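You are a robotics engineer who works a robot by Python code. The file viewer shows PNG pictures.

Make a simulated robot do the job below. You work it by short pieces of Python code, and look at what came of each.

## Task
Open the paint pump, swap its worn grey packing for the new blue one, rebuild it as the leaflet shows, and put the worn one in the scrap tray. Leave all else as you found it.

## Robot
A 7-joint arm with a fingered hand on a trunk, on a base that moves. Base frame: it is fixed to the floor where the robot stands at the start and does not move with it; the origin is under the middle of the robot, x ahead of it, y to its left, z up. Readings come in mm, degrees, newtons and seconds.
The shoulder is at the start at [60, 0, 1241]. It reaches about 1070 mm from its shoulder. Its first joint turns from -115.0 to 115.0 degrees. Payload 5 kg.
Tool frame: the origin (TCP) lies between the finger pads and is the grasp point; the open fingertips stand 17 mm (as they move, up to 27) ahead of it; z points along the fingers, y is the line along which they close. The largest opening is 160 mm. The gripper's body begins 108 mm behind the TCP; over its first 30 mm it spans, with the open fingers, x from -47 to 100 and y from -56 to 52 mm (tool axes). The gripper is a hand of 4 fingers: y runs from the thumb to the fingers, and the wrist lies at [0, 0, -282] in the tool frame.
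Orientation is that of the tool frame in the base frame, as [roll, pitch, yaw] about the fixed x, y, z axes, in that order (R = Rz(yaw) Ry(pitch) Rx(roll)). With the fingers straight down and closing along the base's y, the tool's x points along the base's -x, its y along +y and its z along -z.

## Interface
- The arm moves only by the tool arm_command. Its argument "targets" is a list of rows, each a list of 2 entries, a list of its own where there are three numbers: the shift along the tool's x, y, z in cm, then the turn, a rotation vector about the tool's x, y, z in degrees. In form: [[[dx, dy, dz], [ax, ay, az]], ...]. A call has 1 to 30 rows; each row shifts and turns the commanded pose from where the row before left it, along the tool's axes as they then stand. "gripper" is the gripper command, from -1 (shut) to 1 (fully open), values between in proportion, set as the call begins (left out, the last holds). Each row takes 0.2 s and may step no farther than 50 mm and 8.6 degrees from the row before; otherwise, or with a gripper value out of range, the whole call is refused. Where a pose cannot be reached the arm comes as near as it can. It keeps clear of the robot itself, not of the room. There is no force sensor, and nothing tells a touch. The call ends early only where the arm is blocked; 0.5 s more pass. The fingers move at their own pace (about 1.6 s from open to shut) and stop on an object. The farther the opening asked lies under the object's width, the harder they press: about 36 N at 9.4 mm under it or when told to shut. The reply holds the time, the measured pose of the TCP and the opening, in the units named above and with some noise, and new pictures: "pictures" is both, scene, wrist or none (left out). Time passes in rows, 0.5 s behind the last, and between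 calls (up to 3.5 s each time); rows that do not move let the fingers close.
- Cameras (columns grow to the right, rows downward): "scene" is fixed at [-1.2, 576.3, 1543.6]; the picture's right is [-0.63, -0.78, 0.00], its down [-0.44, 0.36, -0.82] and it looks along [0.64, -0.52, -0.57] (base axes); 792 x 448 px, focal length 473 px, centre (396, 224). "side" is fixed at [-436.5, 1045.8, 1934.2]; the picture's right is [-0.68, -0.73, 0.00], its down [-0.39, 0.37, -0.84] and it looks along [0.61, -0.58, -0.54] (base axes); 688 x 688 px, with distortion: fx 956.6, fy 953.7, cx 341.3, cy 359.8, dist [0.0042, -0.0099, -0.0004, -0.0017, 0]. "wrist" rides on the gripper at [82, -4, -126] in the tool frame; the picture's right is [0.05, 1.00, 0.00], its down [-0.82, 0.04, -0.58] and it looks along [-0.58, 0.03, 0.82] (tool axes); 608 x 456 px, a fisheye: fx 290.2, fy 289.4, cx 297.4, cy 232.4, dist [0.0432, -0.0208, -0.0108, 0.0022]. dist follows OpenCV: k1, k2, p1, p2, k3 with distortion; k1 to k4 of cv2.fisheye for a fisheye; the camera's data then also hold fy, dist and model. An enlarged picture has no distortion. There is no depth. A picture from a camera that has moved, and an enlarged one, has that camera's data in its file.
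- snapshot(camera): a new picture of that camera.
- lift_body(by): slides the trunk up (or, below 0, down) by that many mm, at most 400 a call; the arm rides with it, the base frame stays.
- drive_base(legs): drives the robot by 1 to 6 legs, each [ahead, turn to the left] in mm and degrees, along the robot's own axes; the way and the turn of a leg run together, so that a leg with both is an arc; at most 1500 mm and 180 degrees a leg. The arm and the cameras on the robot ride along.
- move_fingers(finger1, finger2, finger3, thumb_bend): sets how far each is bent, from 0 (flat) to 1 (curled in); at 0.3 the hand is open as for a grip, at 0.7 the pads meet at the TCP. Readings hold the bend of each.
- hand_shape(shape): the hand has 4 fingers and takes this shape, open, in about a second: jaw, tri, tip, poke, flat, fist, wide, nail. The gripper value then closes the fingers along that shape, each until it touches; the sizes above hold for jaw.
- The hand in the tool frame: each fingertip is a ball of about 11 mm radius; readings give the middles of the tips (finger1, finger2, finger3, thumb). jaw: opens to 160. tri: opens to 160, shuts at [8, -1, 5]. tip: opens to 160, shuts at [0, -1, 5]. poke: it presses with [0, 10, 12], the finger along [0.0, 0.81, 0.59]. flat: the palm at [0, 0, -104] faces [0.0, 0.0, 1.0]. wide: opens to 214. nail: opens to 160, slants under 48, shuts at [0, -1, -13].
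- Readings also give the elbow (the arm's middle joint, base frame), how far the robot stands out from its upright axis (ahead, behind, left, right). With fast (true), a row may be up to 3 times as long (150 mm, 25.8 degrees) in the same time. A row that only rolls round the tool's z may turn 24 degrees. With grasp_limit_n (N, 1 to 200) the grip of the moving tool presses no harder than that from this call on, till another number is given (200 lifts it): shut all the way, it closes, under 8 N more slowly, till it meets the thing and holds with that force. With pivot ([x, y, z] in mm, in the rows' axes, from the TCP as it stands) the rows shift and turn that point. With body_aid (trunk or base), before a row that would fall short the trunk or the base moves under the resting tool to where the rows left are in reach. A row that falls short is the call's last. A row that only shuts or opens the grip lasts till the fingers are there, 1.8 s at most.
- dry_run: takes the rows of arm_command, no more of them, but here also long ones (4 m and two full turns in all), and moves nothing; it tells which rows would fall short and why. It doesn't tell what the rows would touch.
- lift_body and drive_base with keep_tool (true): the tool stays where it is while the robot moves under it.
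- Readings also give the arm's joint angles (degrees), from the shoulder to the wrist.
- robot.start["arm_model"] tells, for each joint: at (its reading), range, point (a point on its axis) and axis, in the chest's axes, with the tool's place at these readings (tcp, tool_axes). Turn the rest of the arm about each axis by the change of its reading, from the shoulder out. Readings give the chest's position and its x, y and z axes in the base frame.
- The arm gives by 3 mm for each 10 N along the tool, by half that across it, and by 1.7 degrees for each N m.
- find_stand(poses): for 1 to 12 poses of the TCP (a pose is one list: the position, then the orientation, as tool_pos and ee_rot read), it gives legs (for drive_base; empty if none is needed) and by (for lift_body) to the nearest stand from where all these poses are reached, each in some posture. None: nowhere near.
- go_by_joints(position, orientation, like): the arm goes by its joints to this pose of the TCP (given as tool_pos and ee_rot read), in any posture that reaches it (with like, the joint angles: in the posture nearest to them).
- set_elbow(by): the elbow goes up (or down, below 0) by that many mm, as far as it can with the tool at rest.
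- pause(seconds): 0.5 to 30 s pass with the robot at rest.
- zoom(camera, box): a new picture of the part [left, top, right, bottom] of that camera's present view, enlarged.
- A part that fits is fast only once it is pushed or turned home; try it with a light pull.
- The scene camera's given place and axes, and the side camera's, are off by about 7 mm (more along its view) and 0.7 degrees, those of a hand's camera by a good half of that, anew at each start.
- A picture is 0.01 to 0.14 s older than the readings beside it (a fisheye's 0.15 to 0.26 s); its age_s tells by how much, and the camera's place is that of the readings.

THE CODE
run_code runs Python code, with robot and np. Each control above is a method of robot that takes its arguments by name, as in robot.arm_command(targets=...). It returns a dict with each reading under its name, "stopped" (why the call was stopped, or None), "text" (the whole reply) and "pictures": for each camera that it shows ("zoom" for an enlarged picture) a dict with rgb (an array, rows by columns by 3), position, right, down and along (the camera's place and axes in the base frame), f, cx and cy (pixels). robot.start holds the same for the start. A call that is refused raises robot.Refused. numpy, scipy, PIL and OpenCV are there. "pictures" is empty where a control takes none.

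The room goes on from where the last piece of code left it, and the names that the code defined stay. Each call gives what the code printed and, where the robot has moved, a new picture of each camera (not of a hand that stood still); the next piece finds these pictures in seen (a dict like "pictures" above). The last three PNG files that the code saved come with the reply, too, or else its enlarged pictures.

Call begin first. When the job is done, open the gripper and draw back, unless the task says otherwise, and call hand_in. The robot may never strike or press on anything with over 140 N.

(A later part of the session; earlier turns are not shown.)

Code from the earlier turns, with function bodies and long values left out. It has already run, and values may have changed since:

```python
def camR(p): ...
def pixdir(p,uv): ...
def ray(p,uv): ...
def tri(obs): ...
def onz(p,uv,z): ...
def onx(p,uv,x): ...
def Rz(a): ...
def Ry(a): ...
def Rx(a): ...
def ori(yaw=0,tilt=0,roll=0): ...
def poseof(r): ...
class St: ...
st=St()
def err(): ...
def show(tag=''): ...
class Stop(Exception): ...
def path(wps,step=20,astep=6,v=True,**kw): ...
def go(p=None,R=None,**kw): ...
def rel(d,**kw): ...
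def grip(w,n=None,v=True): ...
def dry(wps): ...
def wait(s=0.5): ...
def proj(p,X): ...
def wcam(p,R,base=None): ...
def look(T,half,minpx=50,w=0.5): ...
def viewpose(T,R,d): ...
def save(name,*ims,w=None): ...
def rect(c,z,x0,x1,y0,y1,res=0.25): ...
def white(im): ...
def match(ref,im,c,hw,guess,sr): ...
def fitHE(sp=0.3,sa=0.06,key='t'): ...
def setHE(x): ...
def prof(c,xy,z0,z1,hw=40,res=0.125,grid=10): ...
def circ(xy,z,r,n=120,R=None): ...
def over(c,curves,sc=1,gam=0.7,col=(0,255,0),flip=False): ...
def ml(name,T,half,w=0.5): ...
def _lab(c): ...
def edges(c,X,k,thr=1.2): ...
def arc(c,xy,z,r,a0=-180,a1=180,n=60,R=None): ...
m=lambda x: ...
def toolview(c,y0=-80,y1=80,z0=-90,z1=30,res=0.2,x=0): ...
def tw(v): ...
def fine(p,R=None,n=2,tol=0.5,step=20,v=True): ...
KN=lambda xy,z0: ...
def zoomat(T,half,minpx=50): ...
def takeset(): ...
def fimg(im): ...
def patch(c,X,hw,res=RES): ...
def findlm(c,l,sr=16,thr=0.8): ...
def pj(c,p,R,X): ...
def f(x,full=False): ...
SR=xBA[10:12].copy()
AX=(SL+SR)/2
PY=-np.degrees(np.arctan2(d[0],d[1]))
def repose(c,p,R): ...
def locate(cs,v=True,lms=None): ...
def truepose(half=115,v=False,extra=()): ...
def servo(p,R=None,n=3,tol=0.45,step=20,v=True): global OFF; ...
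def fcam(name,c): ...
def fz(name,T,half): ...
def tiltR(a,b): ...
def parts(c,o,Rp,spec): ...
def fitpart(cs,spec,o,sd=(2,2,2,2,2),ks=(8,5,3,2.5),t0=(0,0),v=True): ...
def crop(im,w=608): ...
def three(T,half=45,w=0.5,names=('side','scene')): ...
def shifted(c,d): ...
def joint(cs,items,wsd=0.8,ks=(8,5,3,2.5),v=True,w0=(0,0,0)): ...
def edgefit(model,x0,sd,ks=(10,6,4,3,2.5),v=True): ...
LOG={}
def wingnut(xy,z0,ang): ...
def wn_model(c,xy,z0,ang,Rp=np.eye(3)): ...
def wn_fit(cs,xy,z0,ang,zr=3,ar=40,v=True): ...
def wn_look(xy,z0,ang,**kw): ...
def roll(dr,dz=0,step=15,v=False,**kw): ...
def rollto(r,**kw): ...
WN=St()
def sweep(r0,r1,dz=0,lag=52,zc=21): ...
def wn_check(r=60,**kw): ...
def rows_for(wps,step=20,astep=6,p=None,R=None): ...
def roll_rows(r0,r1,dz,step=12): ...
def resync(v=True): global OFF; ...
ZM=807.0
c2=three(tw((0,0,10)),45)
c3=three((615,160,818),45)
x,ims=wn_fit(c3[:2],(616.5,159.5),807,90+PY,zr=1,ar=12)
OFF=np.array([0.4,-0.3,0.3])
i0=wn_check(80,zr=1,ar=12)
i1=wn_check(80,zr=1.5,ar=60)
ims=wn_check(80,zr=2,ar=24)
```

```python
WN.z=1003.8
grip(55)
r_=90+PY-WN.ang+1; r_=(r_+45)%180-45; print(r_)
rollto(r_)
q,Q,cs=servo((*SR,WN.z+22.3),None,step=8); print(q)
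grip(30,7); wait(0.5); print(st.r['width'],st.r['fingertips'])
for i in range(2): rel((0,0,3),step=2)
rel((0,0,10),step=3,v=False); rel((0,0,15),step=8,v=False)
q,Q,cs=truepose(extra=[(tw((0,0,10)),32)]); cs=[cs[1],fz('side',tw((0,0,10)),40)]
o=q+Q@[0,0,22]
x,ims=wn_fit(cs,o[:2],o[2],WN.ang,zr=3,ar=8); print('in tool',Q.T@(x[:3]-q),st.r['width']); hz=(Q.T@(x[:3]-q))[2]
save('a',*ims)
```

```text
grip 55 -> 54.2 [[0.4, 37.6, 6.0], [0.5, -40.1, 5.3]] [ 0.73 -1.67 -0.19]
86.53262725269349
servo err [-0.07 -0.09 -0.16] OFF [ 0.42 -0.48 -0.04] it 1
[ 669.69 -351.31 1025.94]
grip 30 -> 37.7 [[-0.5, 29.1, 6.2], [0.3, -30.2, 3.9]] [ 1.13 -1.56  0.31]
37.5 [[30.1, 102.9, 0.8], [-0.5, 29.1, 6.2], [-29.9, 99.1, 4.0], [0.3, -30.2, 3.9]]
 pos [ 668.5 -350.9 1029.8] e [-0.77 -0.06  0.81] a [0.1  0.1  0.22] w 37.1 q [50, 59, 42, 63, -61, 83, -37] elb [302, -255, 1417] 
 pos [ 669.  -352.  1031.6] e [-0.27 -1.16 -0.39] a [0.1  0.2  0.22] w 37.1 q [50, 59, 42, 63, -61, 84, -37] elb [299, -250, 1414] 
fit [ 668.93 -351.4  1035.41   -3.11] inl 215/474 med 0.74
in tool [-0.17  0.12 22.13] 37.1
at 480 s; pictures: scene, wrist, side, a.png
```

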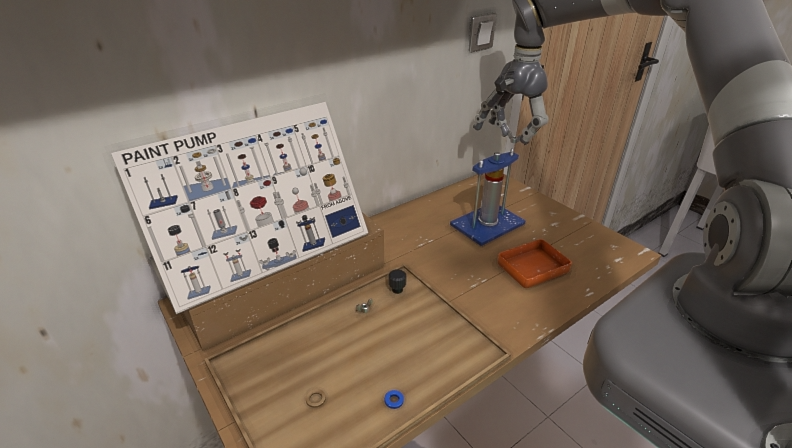

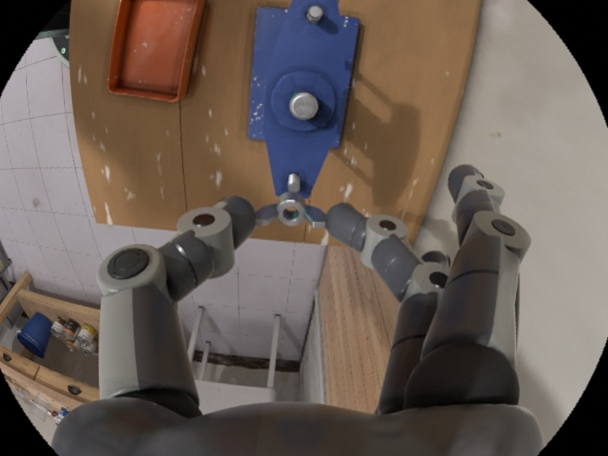

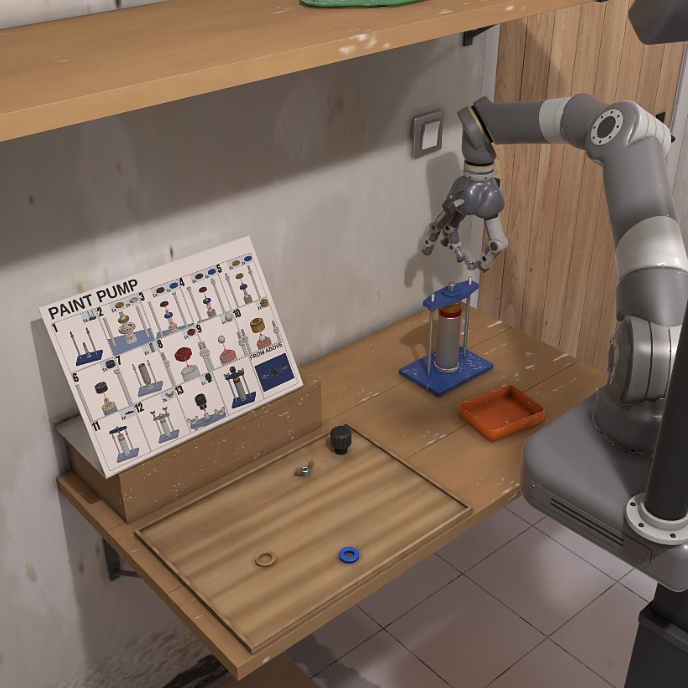

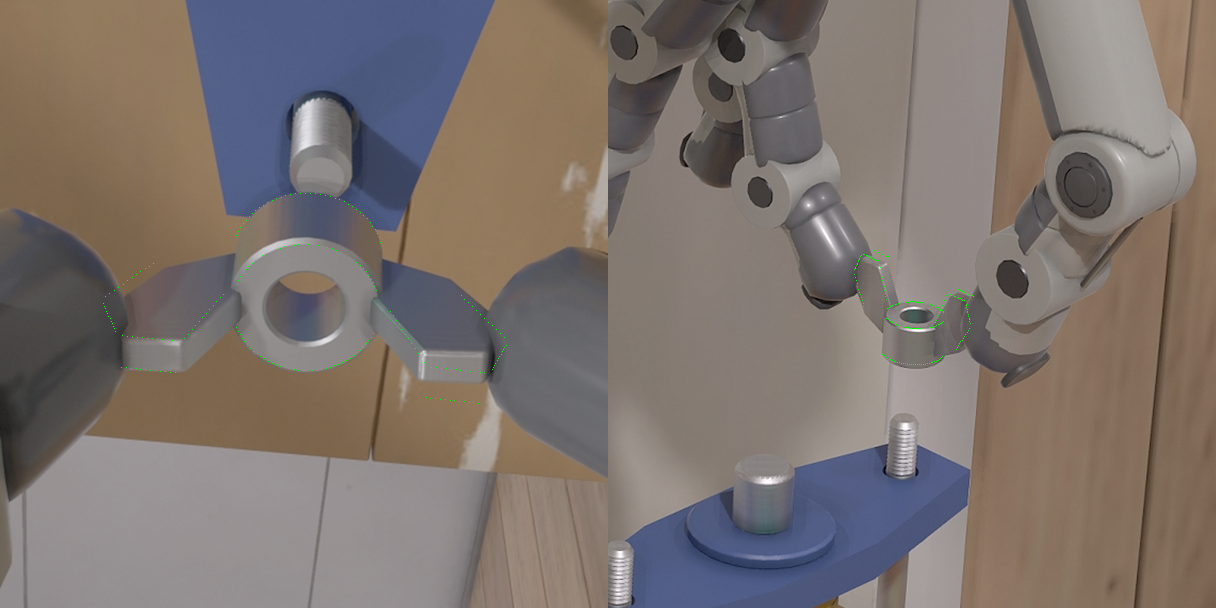

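```python
rel((0,0,10),v=False)
path([((600,-120,1065),ori(PY,0,45)),((600,150,980),ori(PY,0,0)),((615,250,900),ori(PY,0,0)),((615,250,ZM+hz+6),None)],step=25,astep=7); st.roll=0
for z in (2,0,-1):
    go((st.p[0],st.p[1],ZM+hz+z),step=3)
c2=look(tw((0,0,10)),45)
LOG['wnR']=(st.p.copy(),st.R.copy())
grip(52); wait(0.5)
rel((0,0,40),step=10,v=False)
c3=three((615,250,818),45)
save('a',c2,c3[0],crop(c3[1]['rgb']))
```

```text
pos [615.1 249.9 835.4] e [ 0.14 -0.06  0.31] a [ 0.1   0.1  -0.11] w 36.8 q [7, 71, 48, 87, -79, 61, -41] elb [435, -20, 1346] 
 pos [615.2 249.3 831.4] e [ 0.24 -0.66  0.31] a [ 0.1   0.1  -0.11] w 36.8 q [7, 71, 48, 86, -79, 60, -41] elb [434, -18, 1338] 
 pos [615.4 249.4 830.9] e [ 0.44 -0.56  1.81] a [ 0.1   0.1  -0.11] w 37.2 q [7, 71, 48, 86, -79, 60, -41] elb [438, -20, 1341] 
 pos [615.1 248.9 830.6] e [ 0.14 -1.06  2.51] a [-0.   -0.1  -0.21] w 37.2 q [7, 71, 48, 86, -79, 60, -41] elb [436, -19, 1340] 
grip 52 -> 51.9 [[-0.1, 36.0, 6.0], [-0.2, -38.1, 4.1]] [-0.16 -1.36 -0.09]
at 493 s; pictures: scene, wrist, side, a.png
```

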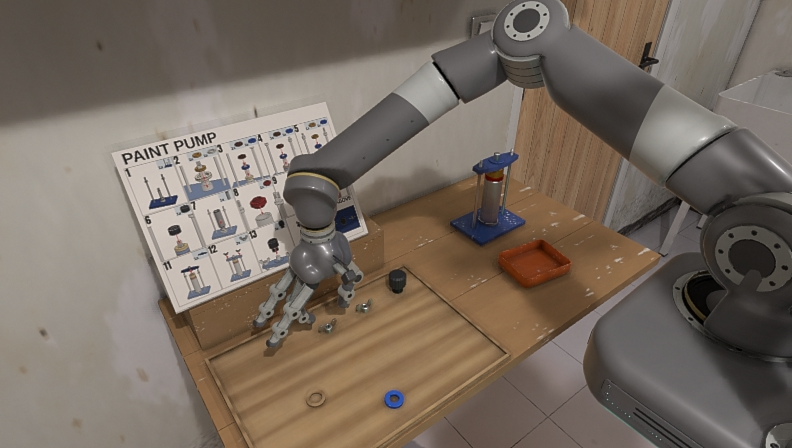

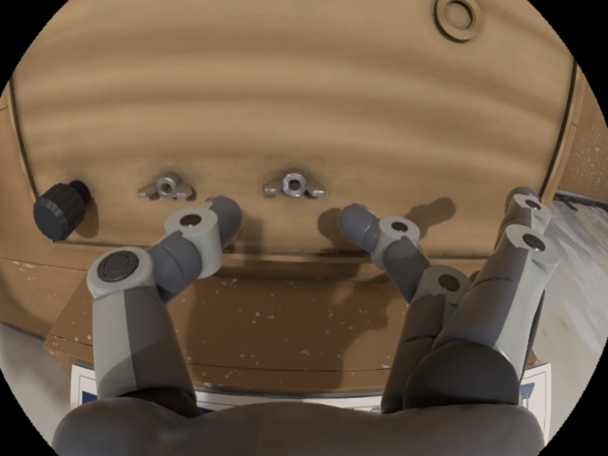

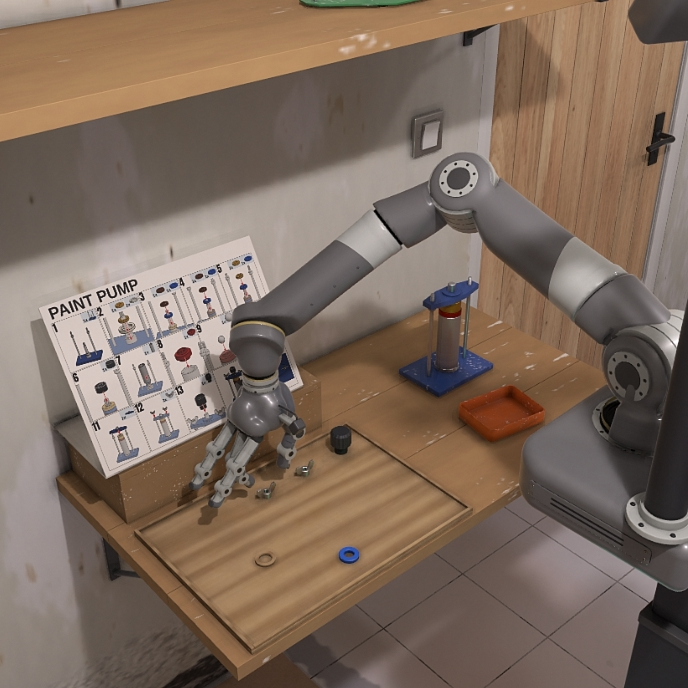

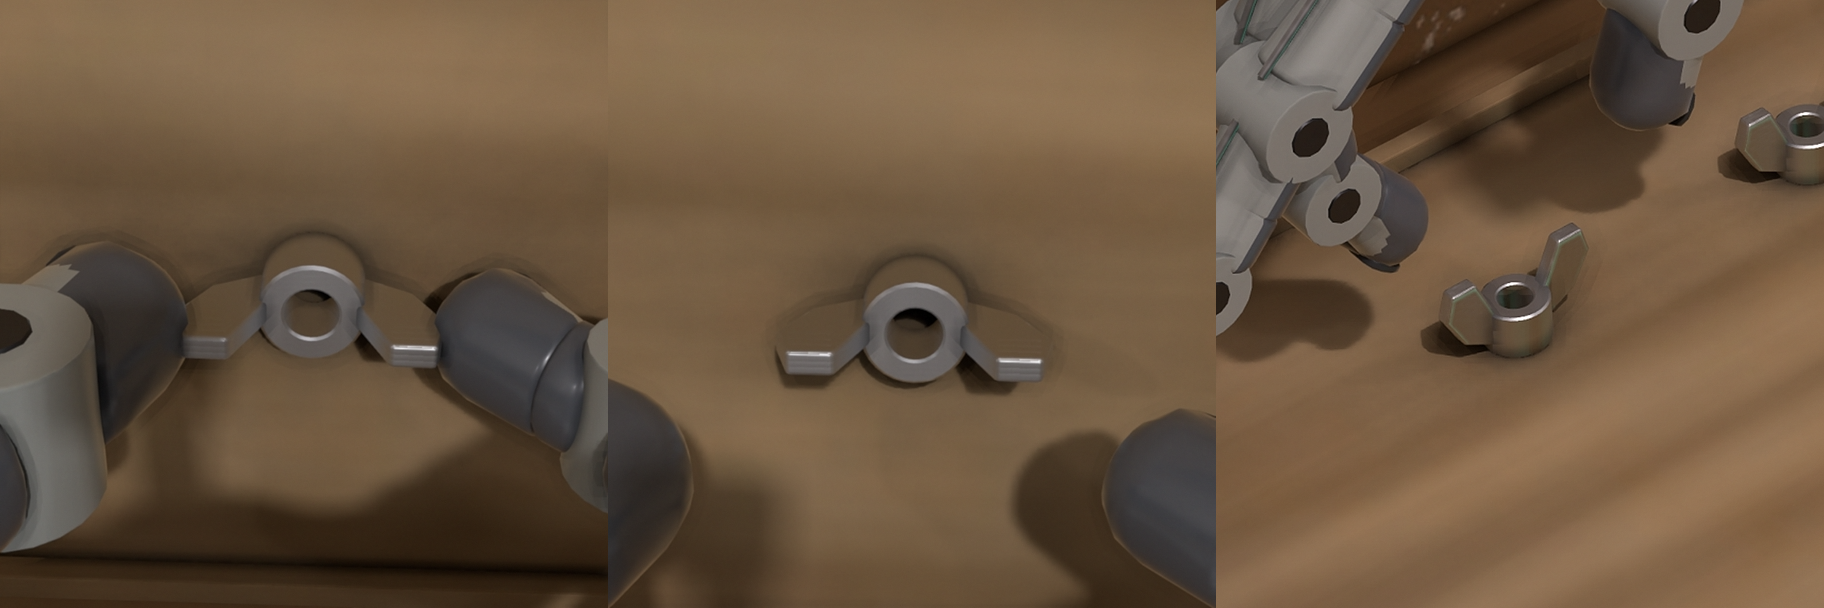

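```python
grip(30)
path([((600,150,990),None),((600,-120,1070),ori(PY,0,45)),((*AX,1060),ori(PY,0,90))],step=30,astep=8); st.roll=90
q,Q,cs=servo((*AX,1020.2),None,step=8); print(q)
grip(0,16); wait(0.5); print(st.r['width'],st.r['fingertips'])
cs=three((*AX,1005),75); i0=cs[0]
for i in range(3): rel((0,0,2.5),step=1.5)
cs=three((*AX,1005),75)
save('a',i0,cs[0],crop(cs[1]['rgb']))
```

```text
grip 30 -> 30.2 [[0.2, 24.8, 5.7], [0.2, -26.7, 4.0]] [ 1.34 -1.96  0.11]
 pos [ 673.6 -294.5 1059. ] e [ 1.34  1.86 -0.99] a [-0.1  -0.1  -0.31] w 30.6 q [48, 53, 41, 69, -58, 82, -28] elb [300, -227, 1448] 
servo err [-0.28  0.81 -1.52] OFF [ 0.26  0.02 -0.51] it 3
[ 671.96 -295.51 1018.68]
grip 0 -> 16.5 [[1.1, 21.0, 7.4], [-0.2, -18.1, 3.7]] [ 0.71 -0.17 -1.19]
16.5 [[30.2, 99.2, 2.7], [1.1, 21.0, 7.4], [-29.9, 99.0, 2.3], [-0.2, -18.1, 3.7]]
 pos [ 671.7 -296.  1021. ] e [ 0.01 -0.47 -0.69] a [-0.1  -0.1  -0.21] w 16.5 q [49, 56, 42, 71, -59, 78, -25] elb [300, -237, 1430] 
 pos [ 671.9 -295.5 1022.2] e [ 0.21  0.03 -1.99] a [-0.1  -0.1  -0.21] w 16.5 q [49, 56, 42, 71, -59, 78, -25] elb [303, -235, 1435] 
 pos [ 672.3 -296.7 1026.5] e [ 0.61 -1.17 -0.19] a [-0.11 -0.2  -0.21] w 16.5 q [49, 56, 42, 71, -59, 79, -25] elb [299, -235, 1433]
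at 510 s; pictures: scene, wrist, side, a.png
```

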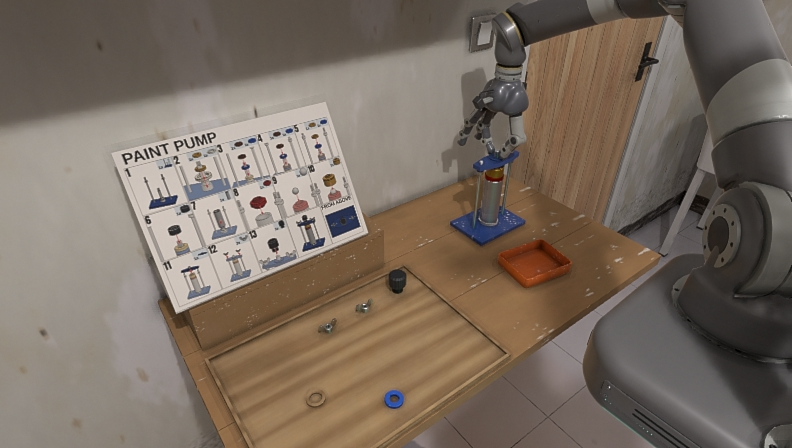

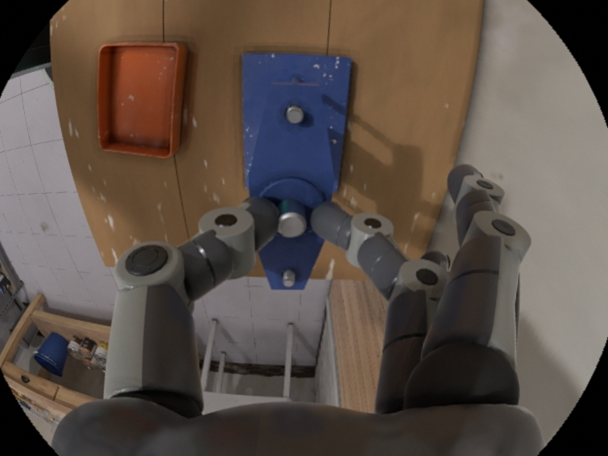

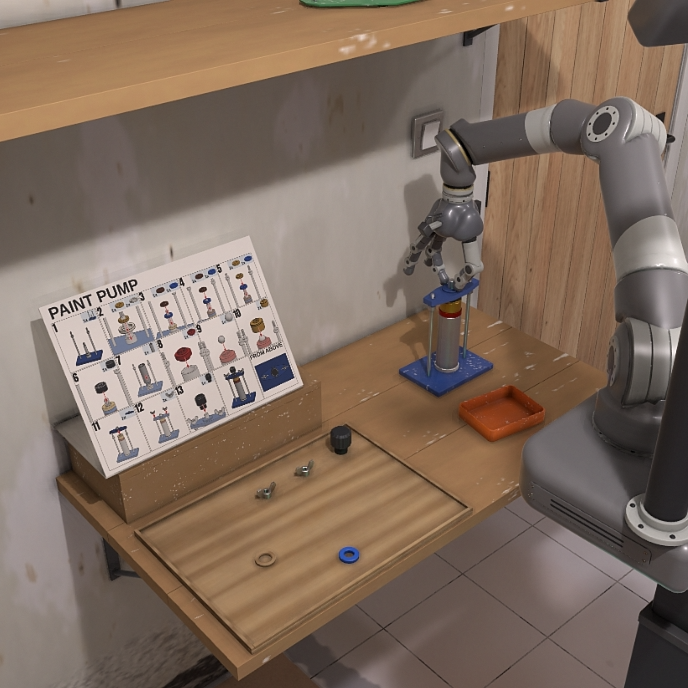

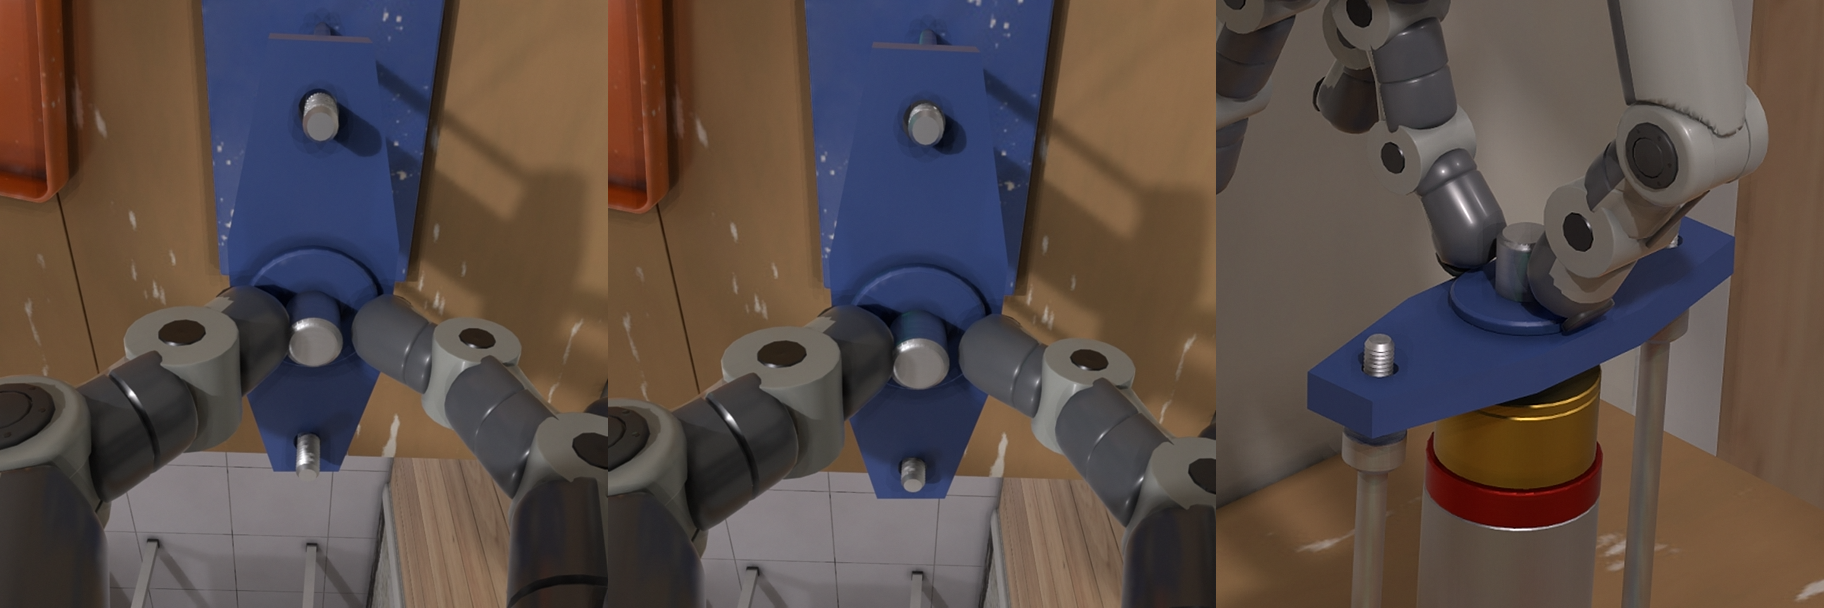

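```python
def servo(p,R=None,n=5,tol=0.5,step=20,v=True):
    global OFF
    p=np.array(p,float); go(p-OFF,R,step=step,v=False)
    for i in range(n+1):
        q,Q,cs=truepose(); e=q-p
        if np.all(np.abs(e)<tol) or i==n: break
        rel(-e*(0.85 if i==0 else 0.6),v=False)
    OFF=0.5*OFF+0.5*(q-st.p)
    if v: print('servo err',e,'OFF',OFF,'it',i)
    return q,Q,cs
rel((0,0,-7.5),step=1.5); grip(30); wait(0.5)
rel((0,0,8),v=False)
q,Q,cs=servo((*AX,1021.2),None,step=4); print(q)
grip(0,16); wait(0.5); print(st.r['width'],st.r['fingertips'])
cs=three((*AX,1010),45); i0=cs[0]
for i in range(2): rel((0,0,3.5),step=1.5)
cs=three((*AX,1010),60)
save('a',i0,cs[0],crop(cs[1]['rgb']))
```

```text
pos [ 672.2 -295.  1018.6] e [ 0.51  0.53 -0.59] a [-0.11 -0.2  -0.21] w 16.5 q [49, 56, 41, 71, -59, 78, -25] elb [303, -236, 1432] 
grip 30 -> 30.8 [[-0.5, 26.1, 5.7], [0.0, -28.3, 4.3]] [-0.99 -0.57  0.51]
servo err [ 0.32  0.28 -0.48] OFF [ 0.62 -0.25 -0.49] it 1
[ 672.56 -296.05 1020.72]
grip 0 -> 11.3 [[1.5, 14.4, 6.2], [-0.2, -18.8, 4.0]] [ 1.01 -1.28 -1.39]
11.4 [[29.7, 107.6, -1.4], [1.5, 14.4, 6.2], [-30.1, 109.1, -3.0], [-0.5, -17.7, 4.2]]
 pos [ 672.2 -295.8 1023.8] e [ 0.61 -0.28 -0.89] a [-0.1  -0.1  -0.21] w 11.3 q [48, 56, 41, 71, -59, 78, -25] elb [304, -233, 1434] 
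 pos [ 672.5 -295.6 1027.3] e [ 0.91 -0.08 -0.89] a [-0.1  -0.1  -0.21] w 11.3 q [48, 55, 41, 70, -58, 79, -26] elb [304, -236, 1434]
at 520 s; pictures: scene, wrist, side, a.png
```

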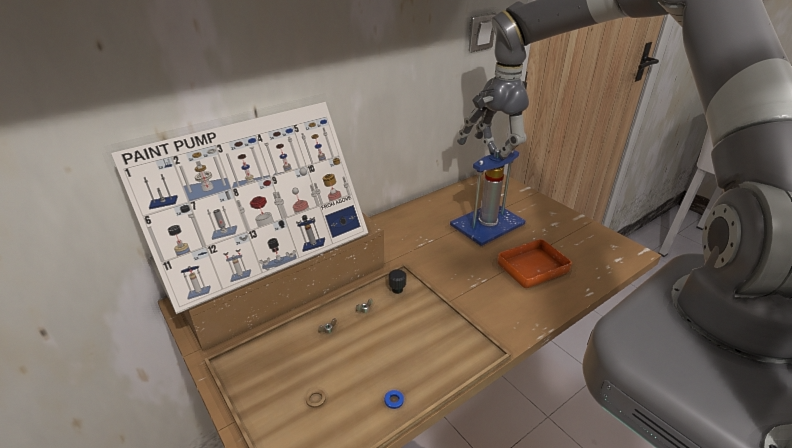

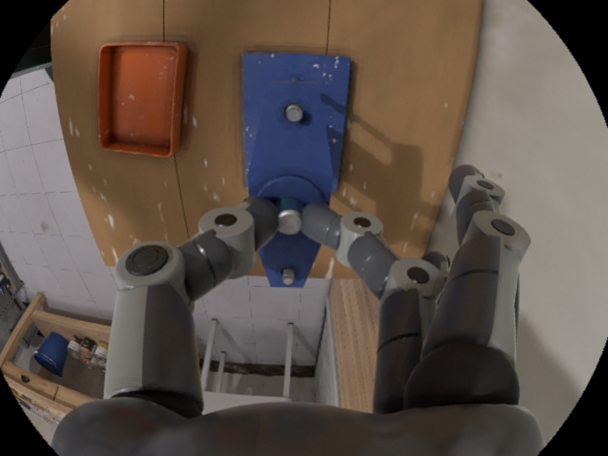

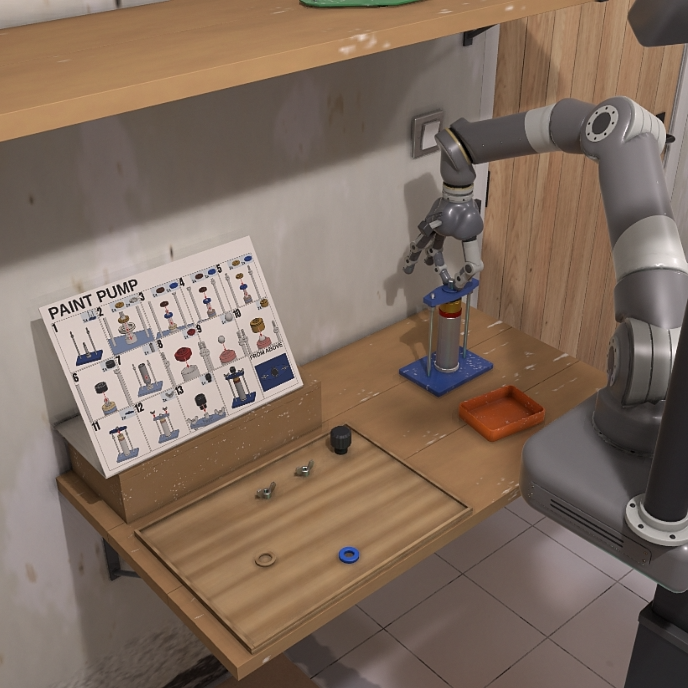

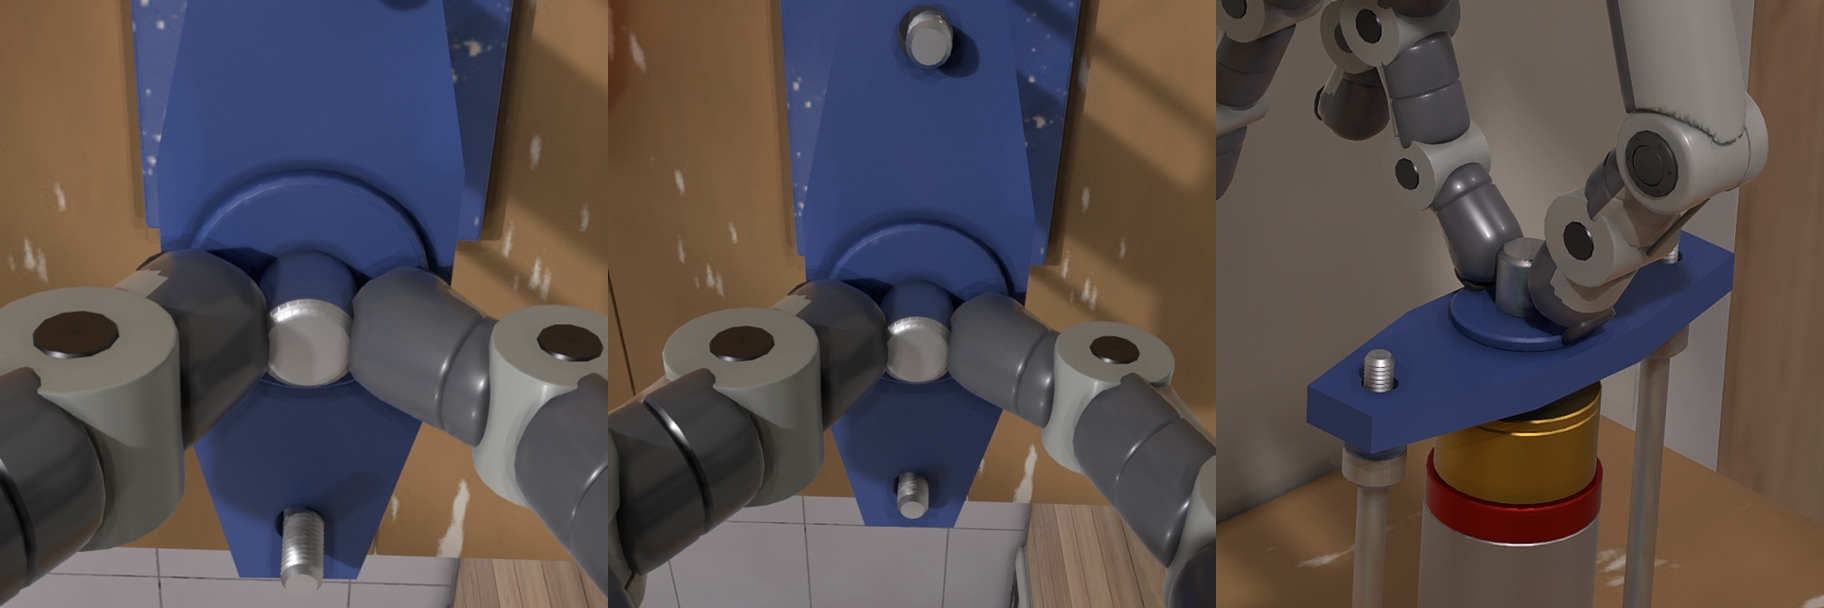

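```python
rel((0,0,22),step=1.5); rel((0,0,6),step=3,v=False)
q,Q,cs=truepose(v=True,extra=[(tw((0,0,20)),85)]); cs=[cs[1],fz('side',tw((0,0,30)),70)]
def yoke_model(c,o,Rp,ang):
    R=Rp@Rz(ang); out=parts(c,o,R,[('c',13,19.3),('f',10,20,70)]); t=np.linspace(0.05,0.95,14)[:,None]
    for s in (-1,1): out+=parts(c,o+R@[55*s,0,0],R,[('c',10,5)])
    P=np.array([(69.5,12),(16,23.5),(-16,23.5),(-69.5,12),(-69.5,-12),(-16,-23.5),(16,-23.5),(69.5,-12),(69.5,12)],float)
    cl=R.T@(c['position']-o)
    for a,b in zip(P[:-1],P[1:]):
        xy=a*(1-t)+b*t; out.append(np.c_[xy,np.full(len(t),10)]@R.T+o)
        n=np.array([b[1]-a[1],a[0]-b[0]])
        if n@(cl[:2]-a)>0: out.append(np.c_[xy,np.zeros(len(t))]@R.T+o)
    return out
def yoke_fit(cs,o,ang,sd=(2,2,1.5,3,3,3),ks=(12,8,5,3,2.5)):
    m=lambda x:[(c,X) for c in cs for X in yoke_model(c,x[:3],tiltR(*x[3:5]),x[5])]
    x=edgefit(m,[*o,0,0,ang],sd,ks); mm=m(x)
    return x,[over(c,[X for c2,X in mm if c2 is c]) for c in cs]
x,ims=yoke_fit(cs,q+Q@[0,0,31.7],90+PY); print(Q.T@(x[:3]-q),st.r['width']); save('a',*ims)
```

```text
pos [ 671.2 -296.8 1051.3] e [-0.39 -1.28  1.11] a [-0.1  -0.1  -0.21] w 11.4 q [48, 54, 41, 70, -58, 81, -27] elb [300, -229, 1445] 
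locate n=34 true-read [-0.01 -0.11  0.17 -0.    0.   -0.  ] sd [0.23 0.24 0.15] res 0.07
fit [ 671.74 -295.63 1024.26   -0.14    0.23   87.53] inl 413/792 med 0.60
[-0.21 -1.09 32.  ] 11.4
at 525 s; pictures: scene, wrist, side, a.png
```

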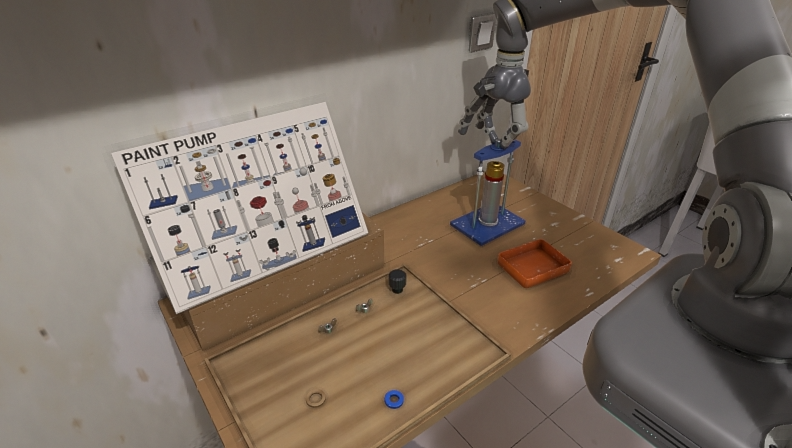

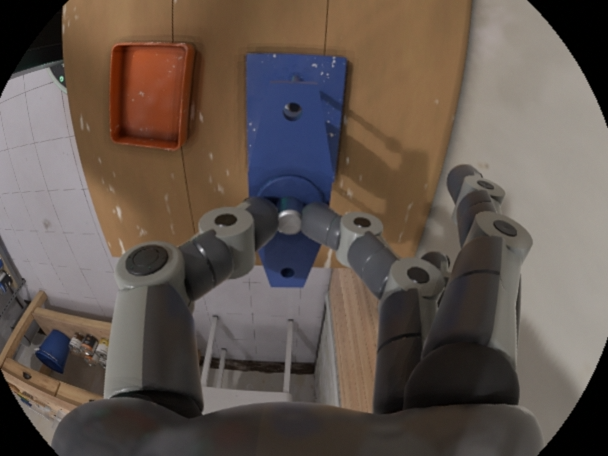

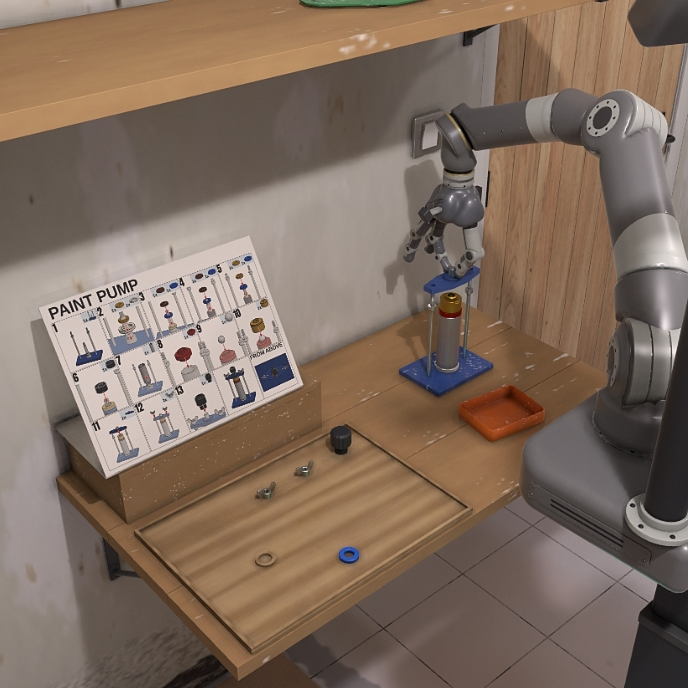

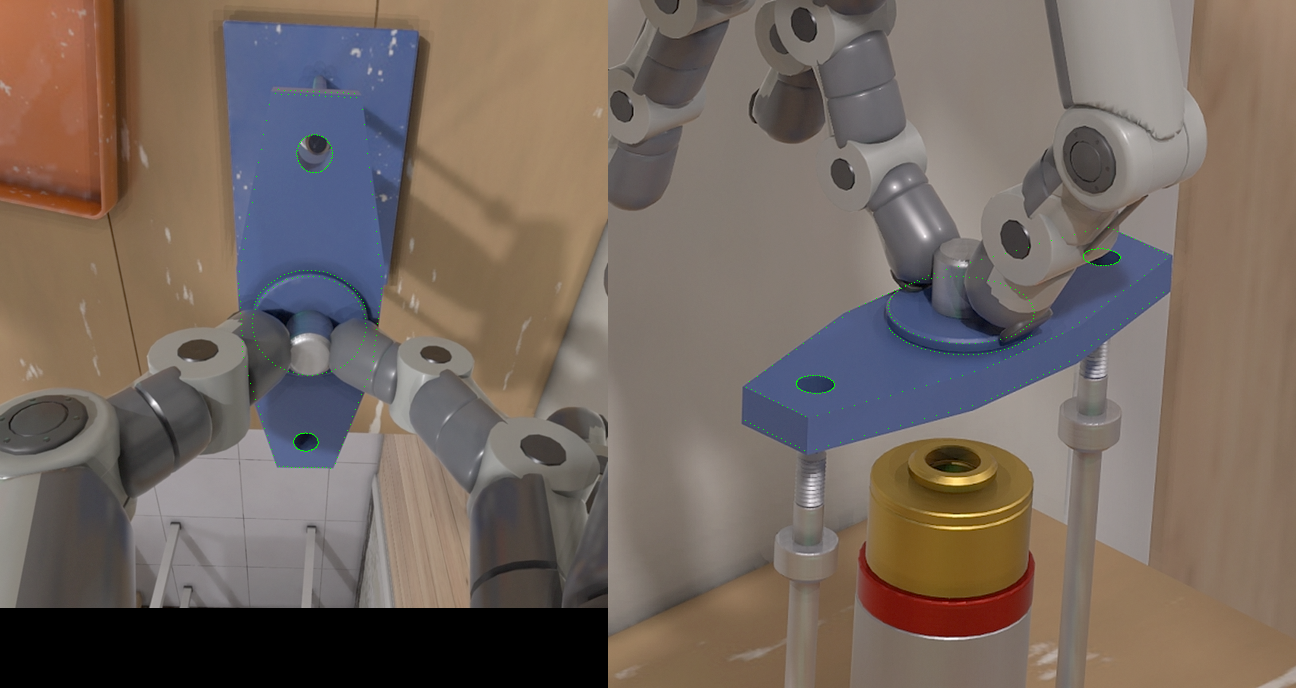

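```python
rel((0,0,15),step=8,v=False)
path([((600,-140,1070),ori(PY,0,55)),((585,150,1000),ori(PY,0,5)),((595,340,900),ori(PY,0,0)),((595,340,ZM+32+8),None)],step=16,astep=4); st.roll=0
def setdown(z,over_=1.0,steps=(3,1,0,-1)):
    for dz in steps:
        go((st.p[0],st.p[1],z+dz),step=2,v=False); print('  dz',dz,'e',err()[0],'w',st.r['width'])
setdown(ZM+32+0.5,steps=(3,1,0,-1))
c2=three(tw((0,0,25)),75)
save('a',*[crop(c['rgb']) for c in c2])
```

```text
pos [597.3 340.  847.2] e [ 2.31 -0.02  0.21] a [0.1  0.1  0.09] w 11.1 q [-2, 72, 48, 81, -77, 65, -38] elb [434, 45, 1338] 
  dz 3 e [ 1.81 -1.22 -0.59] w 11.1
  dz 1 e [ 1.51 -0.32  0.81] w 11.5
  dz 0 e [2.01 0.28 1.61] w 11.5
  dz -1 e [1.91 0.28 2.61] w 11.5
at 539 s; pictures: scene, wrist, side, a.png
```

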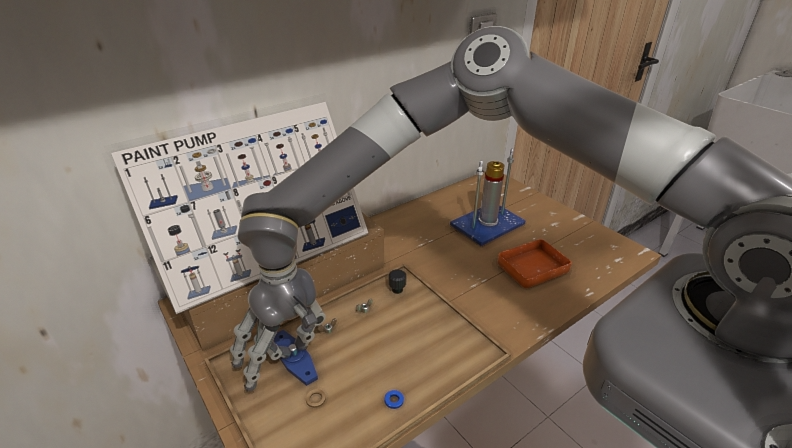

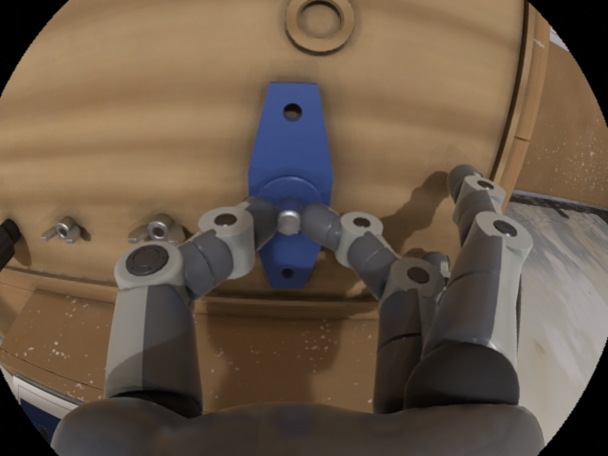

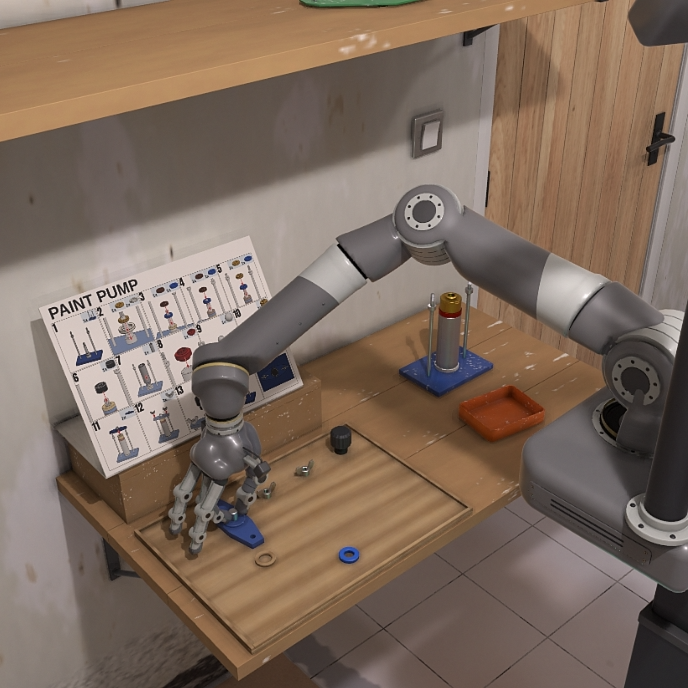

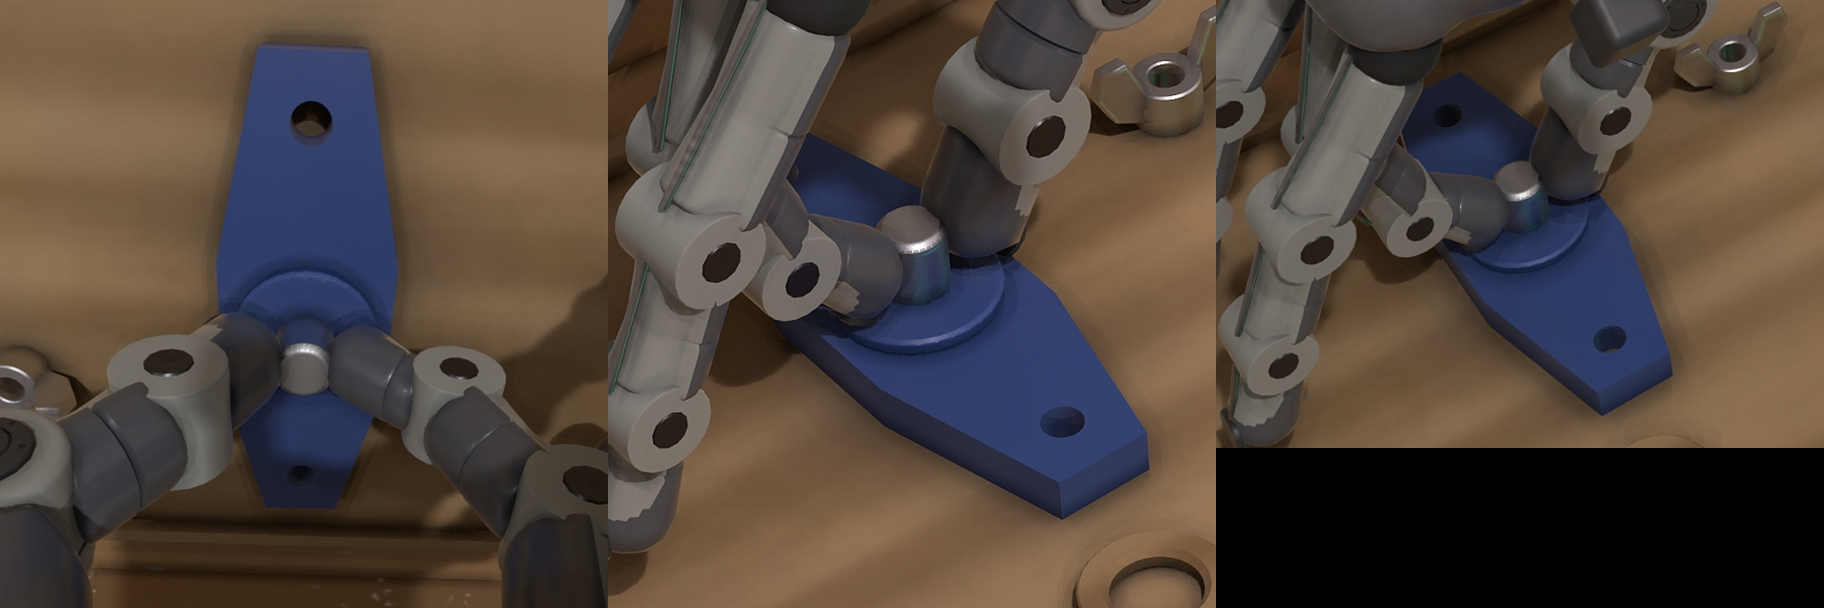

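```python
ZM=808.0
rel((0,0,2),v=False); LOG['yoke']=(st.p.copy(),st.R.copy()); LOG['yoke_img']=c2[0]
grip(30); wait(0.5); rel((0,0,50),step=10,v=False)
grip(60)
path([((560,150,1000),None)],step=30,astep=8)
st.r=robot.set_elbow(by=90); show('elbow')
path([((600,-120,1070),ori(PY,0,45)),((*AX,1040),ori(PY,0,90))],step=30,astep=8); st.roll=90
q,Q,cs=servo((*AX,1015),None,step=8,n=1)
cs=[cs[0]]+[zoomat((*AX,975),40),fz('side',(*AX,975),45)]; repose(cs[1],q,Q)
CAGE=[('f',0.2,21.9,80),('s',2,18,22),('b',24.2,21.6,100),('c',28,9.8),('c',28,7.4)]
x,ims=fitpart(cs[1:],CAGE,(*AX,961),sd=(1,1,1,0.1,0.1))
save('a',*ims,prof(cs[2],AX,935,1000,hw=35,res=0.12))
```

```text
grip 30 -> 29.4 [[-0.1, 25.9, 7.1], [-0.3, -27.8, 4.3]] [2.11 0.48 0.31]
grip 60 -> 58.2 [[0.0, 38.8, 7.3], [0.6, -41.8, 3.6]] [2.21 1.08 0.51]
 pos [561.  149.6 999.2] e [ 1.02 -0.41 -0.79] a [0.1  0.1  0.09] w 58.3 q [28, 48, 59, 108, -69, 65, -50] elb [343, -114, 1483] 
elbow pos [560.9 149.7 999.1] e [ 0.92 -0.31 -0.89] a [0.1  0.1  0.09] w 58.1 q [0, 32, 20, 108, -29, 49, -71] elb [297, 15, 1545] 
 pos [ 674.4 -296.7 1040.6] e [ 2.12 -0.35  0.61] a [-0.09  0.2  -0.31] w 58.1 q [24, 49, -4, 69, -18, 74, -45] elb [347, -130, 1467] 
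servo err [-0.3   0.31  0.25] OFF [ 0.41 -0.52  0.19] it 1
fit [ 671.82 -296.27  962.23    0.01   -0.  ] inl 238/558 med 0.75
at 555 s; pictures: scene, wrist, side, a.png
```

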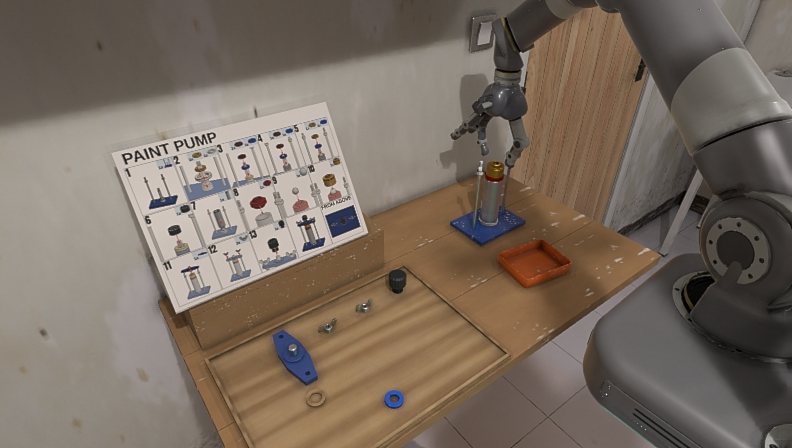

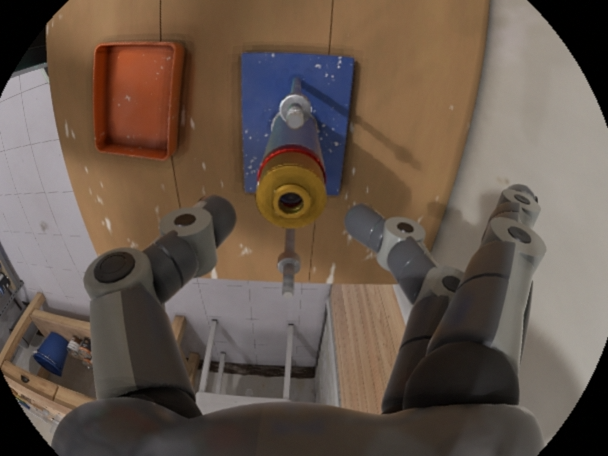

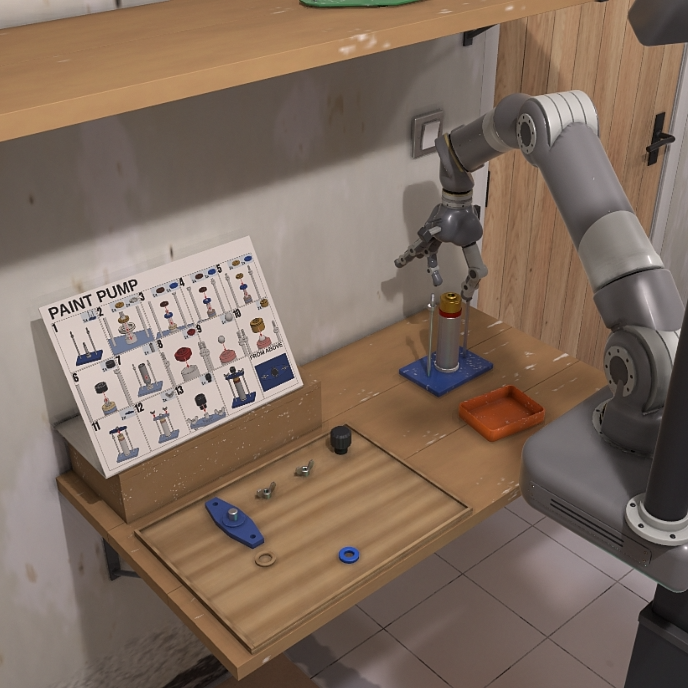

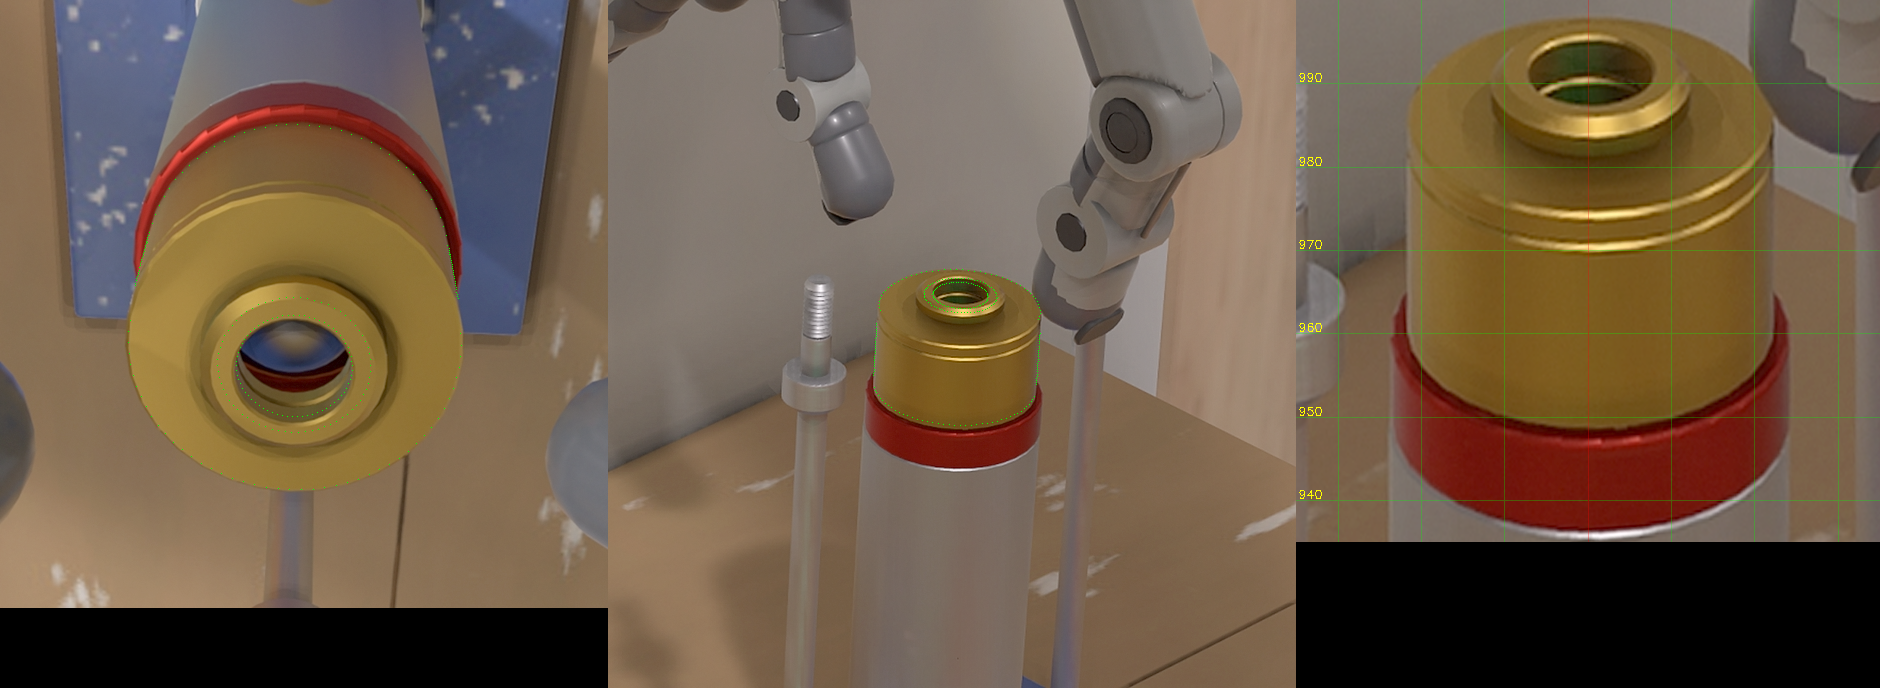

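```python
CAGE=[('f',0.2,21.9,80),('s',2,18,22),('b',24.5,21.7,100),('c',29.6,10),('c',29.6,7.7)]
x,ims=fitpart(cs[1:],CAGE,(*AX,961.6),sd=(1,1,1,0.1,0.1)); CG0=x[:3]
q,Q,cs=servo((*AX,984),None,step=6); print(q)
grip(20,12); wait(0.5); print(st.r['width'],st.r['fingertips'])
for i in range(2): rel((0,0,3),step=1.5)
z1=fz('side',(*AX,975),45)
rel((0,0,24),step=2); rel((0,0,36),step=6)
q,Q,cs=truepose(extra=[(tw((0,0,8)),40)]); cs=[cs[1],fz('side',(*AX,1000),65)]
x,ims=fitpart(cs,CAGE,q+Q@[0,0,22.3]); print(Q.T@(x[:3]-q)); hz=(Q.T@(x[:3]-q))[2]
save('a',crop(z1['rgb']),ims[0],ims[1][:,40:-40])
```

```text
fit [ 671.81 -296.13  961.91   -0.      0.01] inl 338/558 med 0.55
servo err [-0.36  0.3   0.27] OFF [ 0.24 -0.36  0.33] it 0
[ 671.88 -296.02  984.27]
grip 20 -> 38.5 [[0.2, 29.0, 6.7], [0.6, -31.3, 4.6]] [-0.21 -1.37 -0.59]
38.5 [[29.5, 103.0, 2.3], [0.2, 29.0, 6.7], [-29.9, 100.9, 1.3], [0.6, -31.3, 4.6]]
 pos [ 672.1 -297.   986.6] e [ 0.29 -1.17 -0.19] a [-0.2   0.01 -0.11] w 38.5 q [24, 52, -3, 71, -16, 67, -43] elb [361, -134, 1448] 
 pos [ 671.2 -295.9  988.2] e [-0.61 -0.07 -1.59] a [-0.2   0.01 -0.11] w 38.5 q [24, 52, -3, 72, -16, 67, -43] elb [359, -134, 1450] 
 pos [ 672.6 -296.3 1014.2] e [ 0.79 -0.47  0.41] a [-0.2   0.01 -0.11] w 38.5 q [24, 50, -4, 70, -16, 70, -44] elb [354, -130, 1460] 
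 pos [ 672.4 -296.5 1049.5] e [ 0.59 -0.67 -0.29] a [-0.2   0.01 -0.11] w 38.5 q [24, 47, -4, 70, -18, 74, -46] elb [345, -128, 1474] 
fit [ 670.88 -295.42 1027.5     0.07   -0.28] inl 267/558 med 0.83
[ 0.15 -0.53 21.43]
at 565 s; pictures: scene, wrist, side, a.png
```

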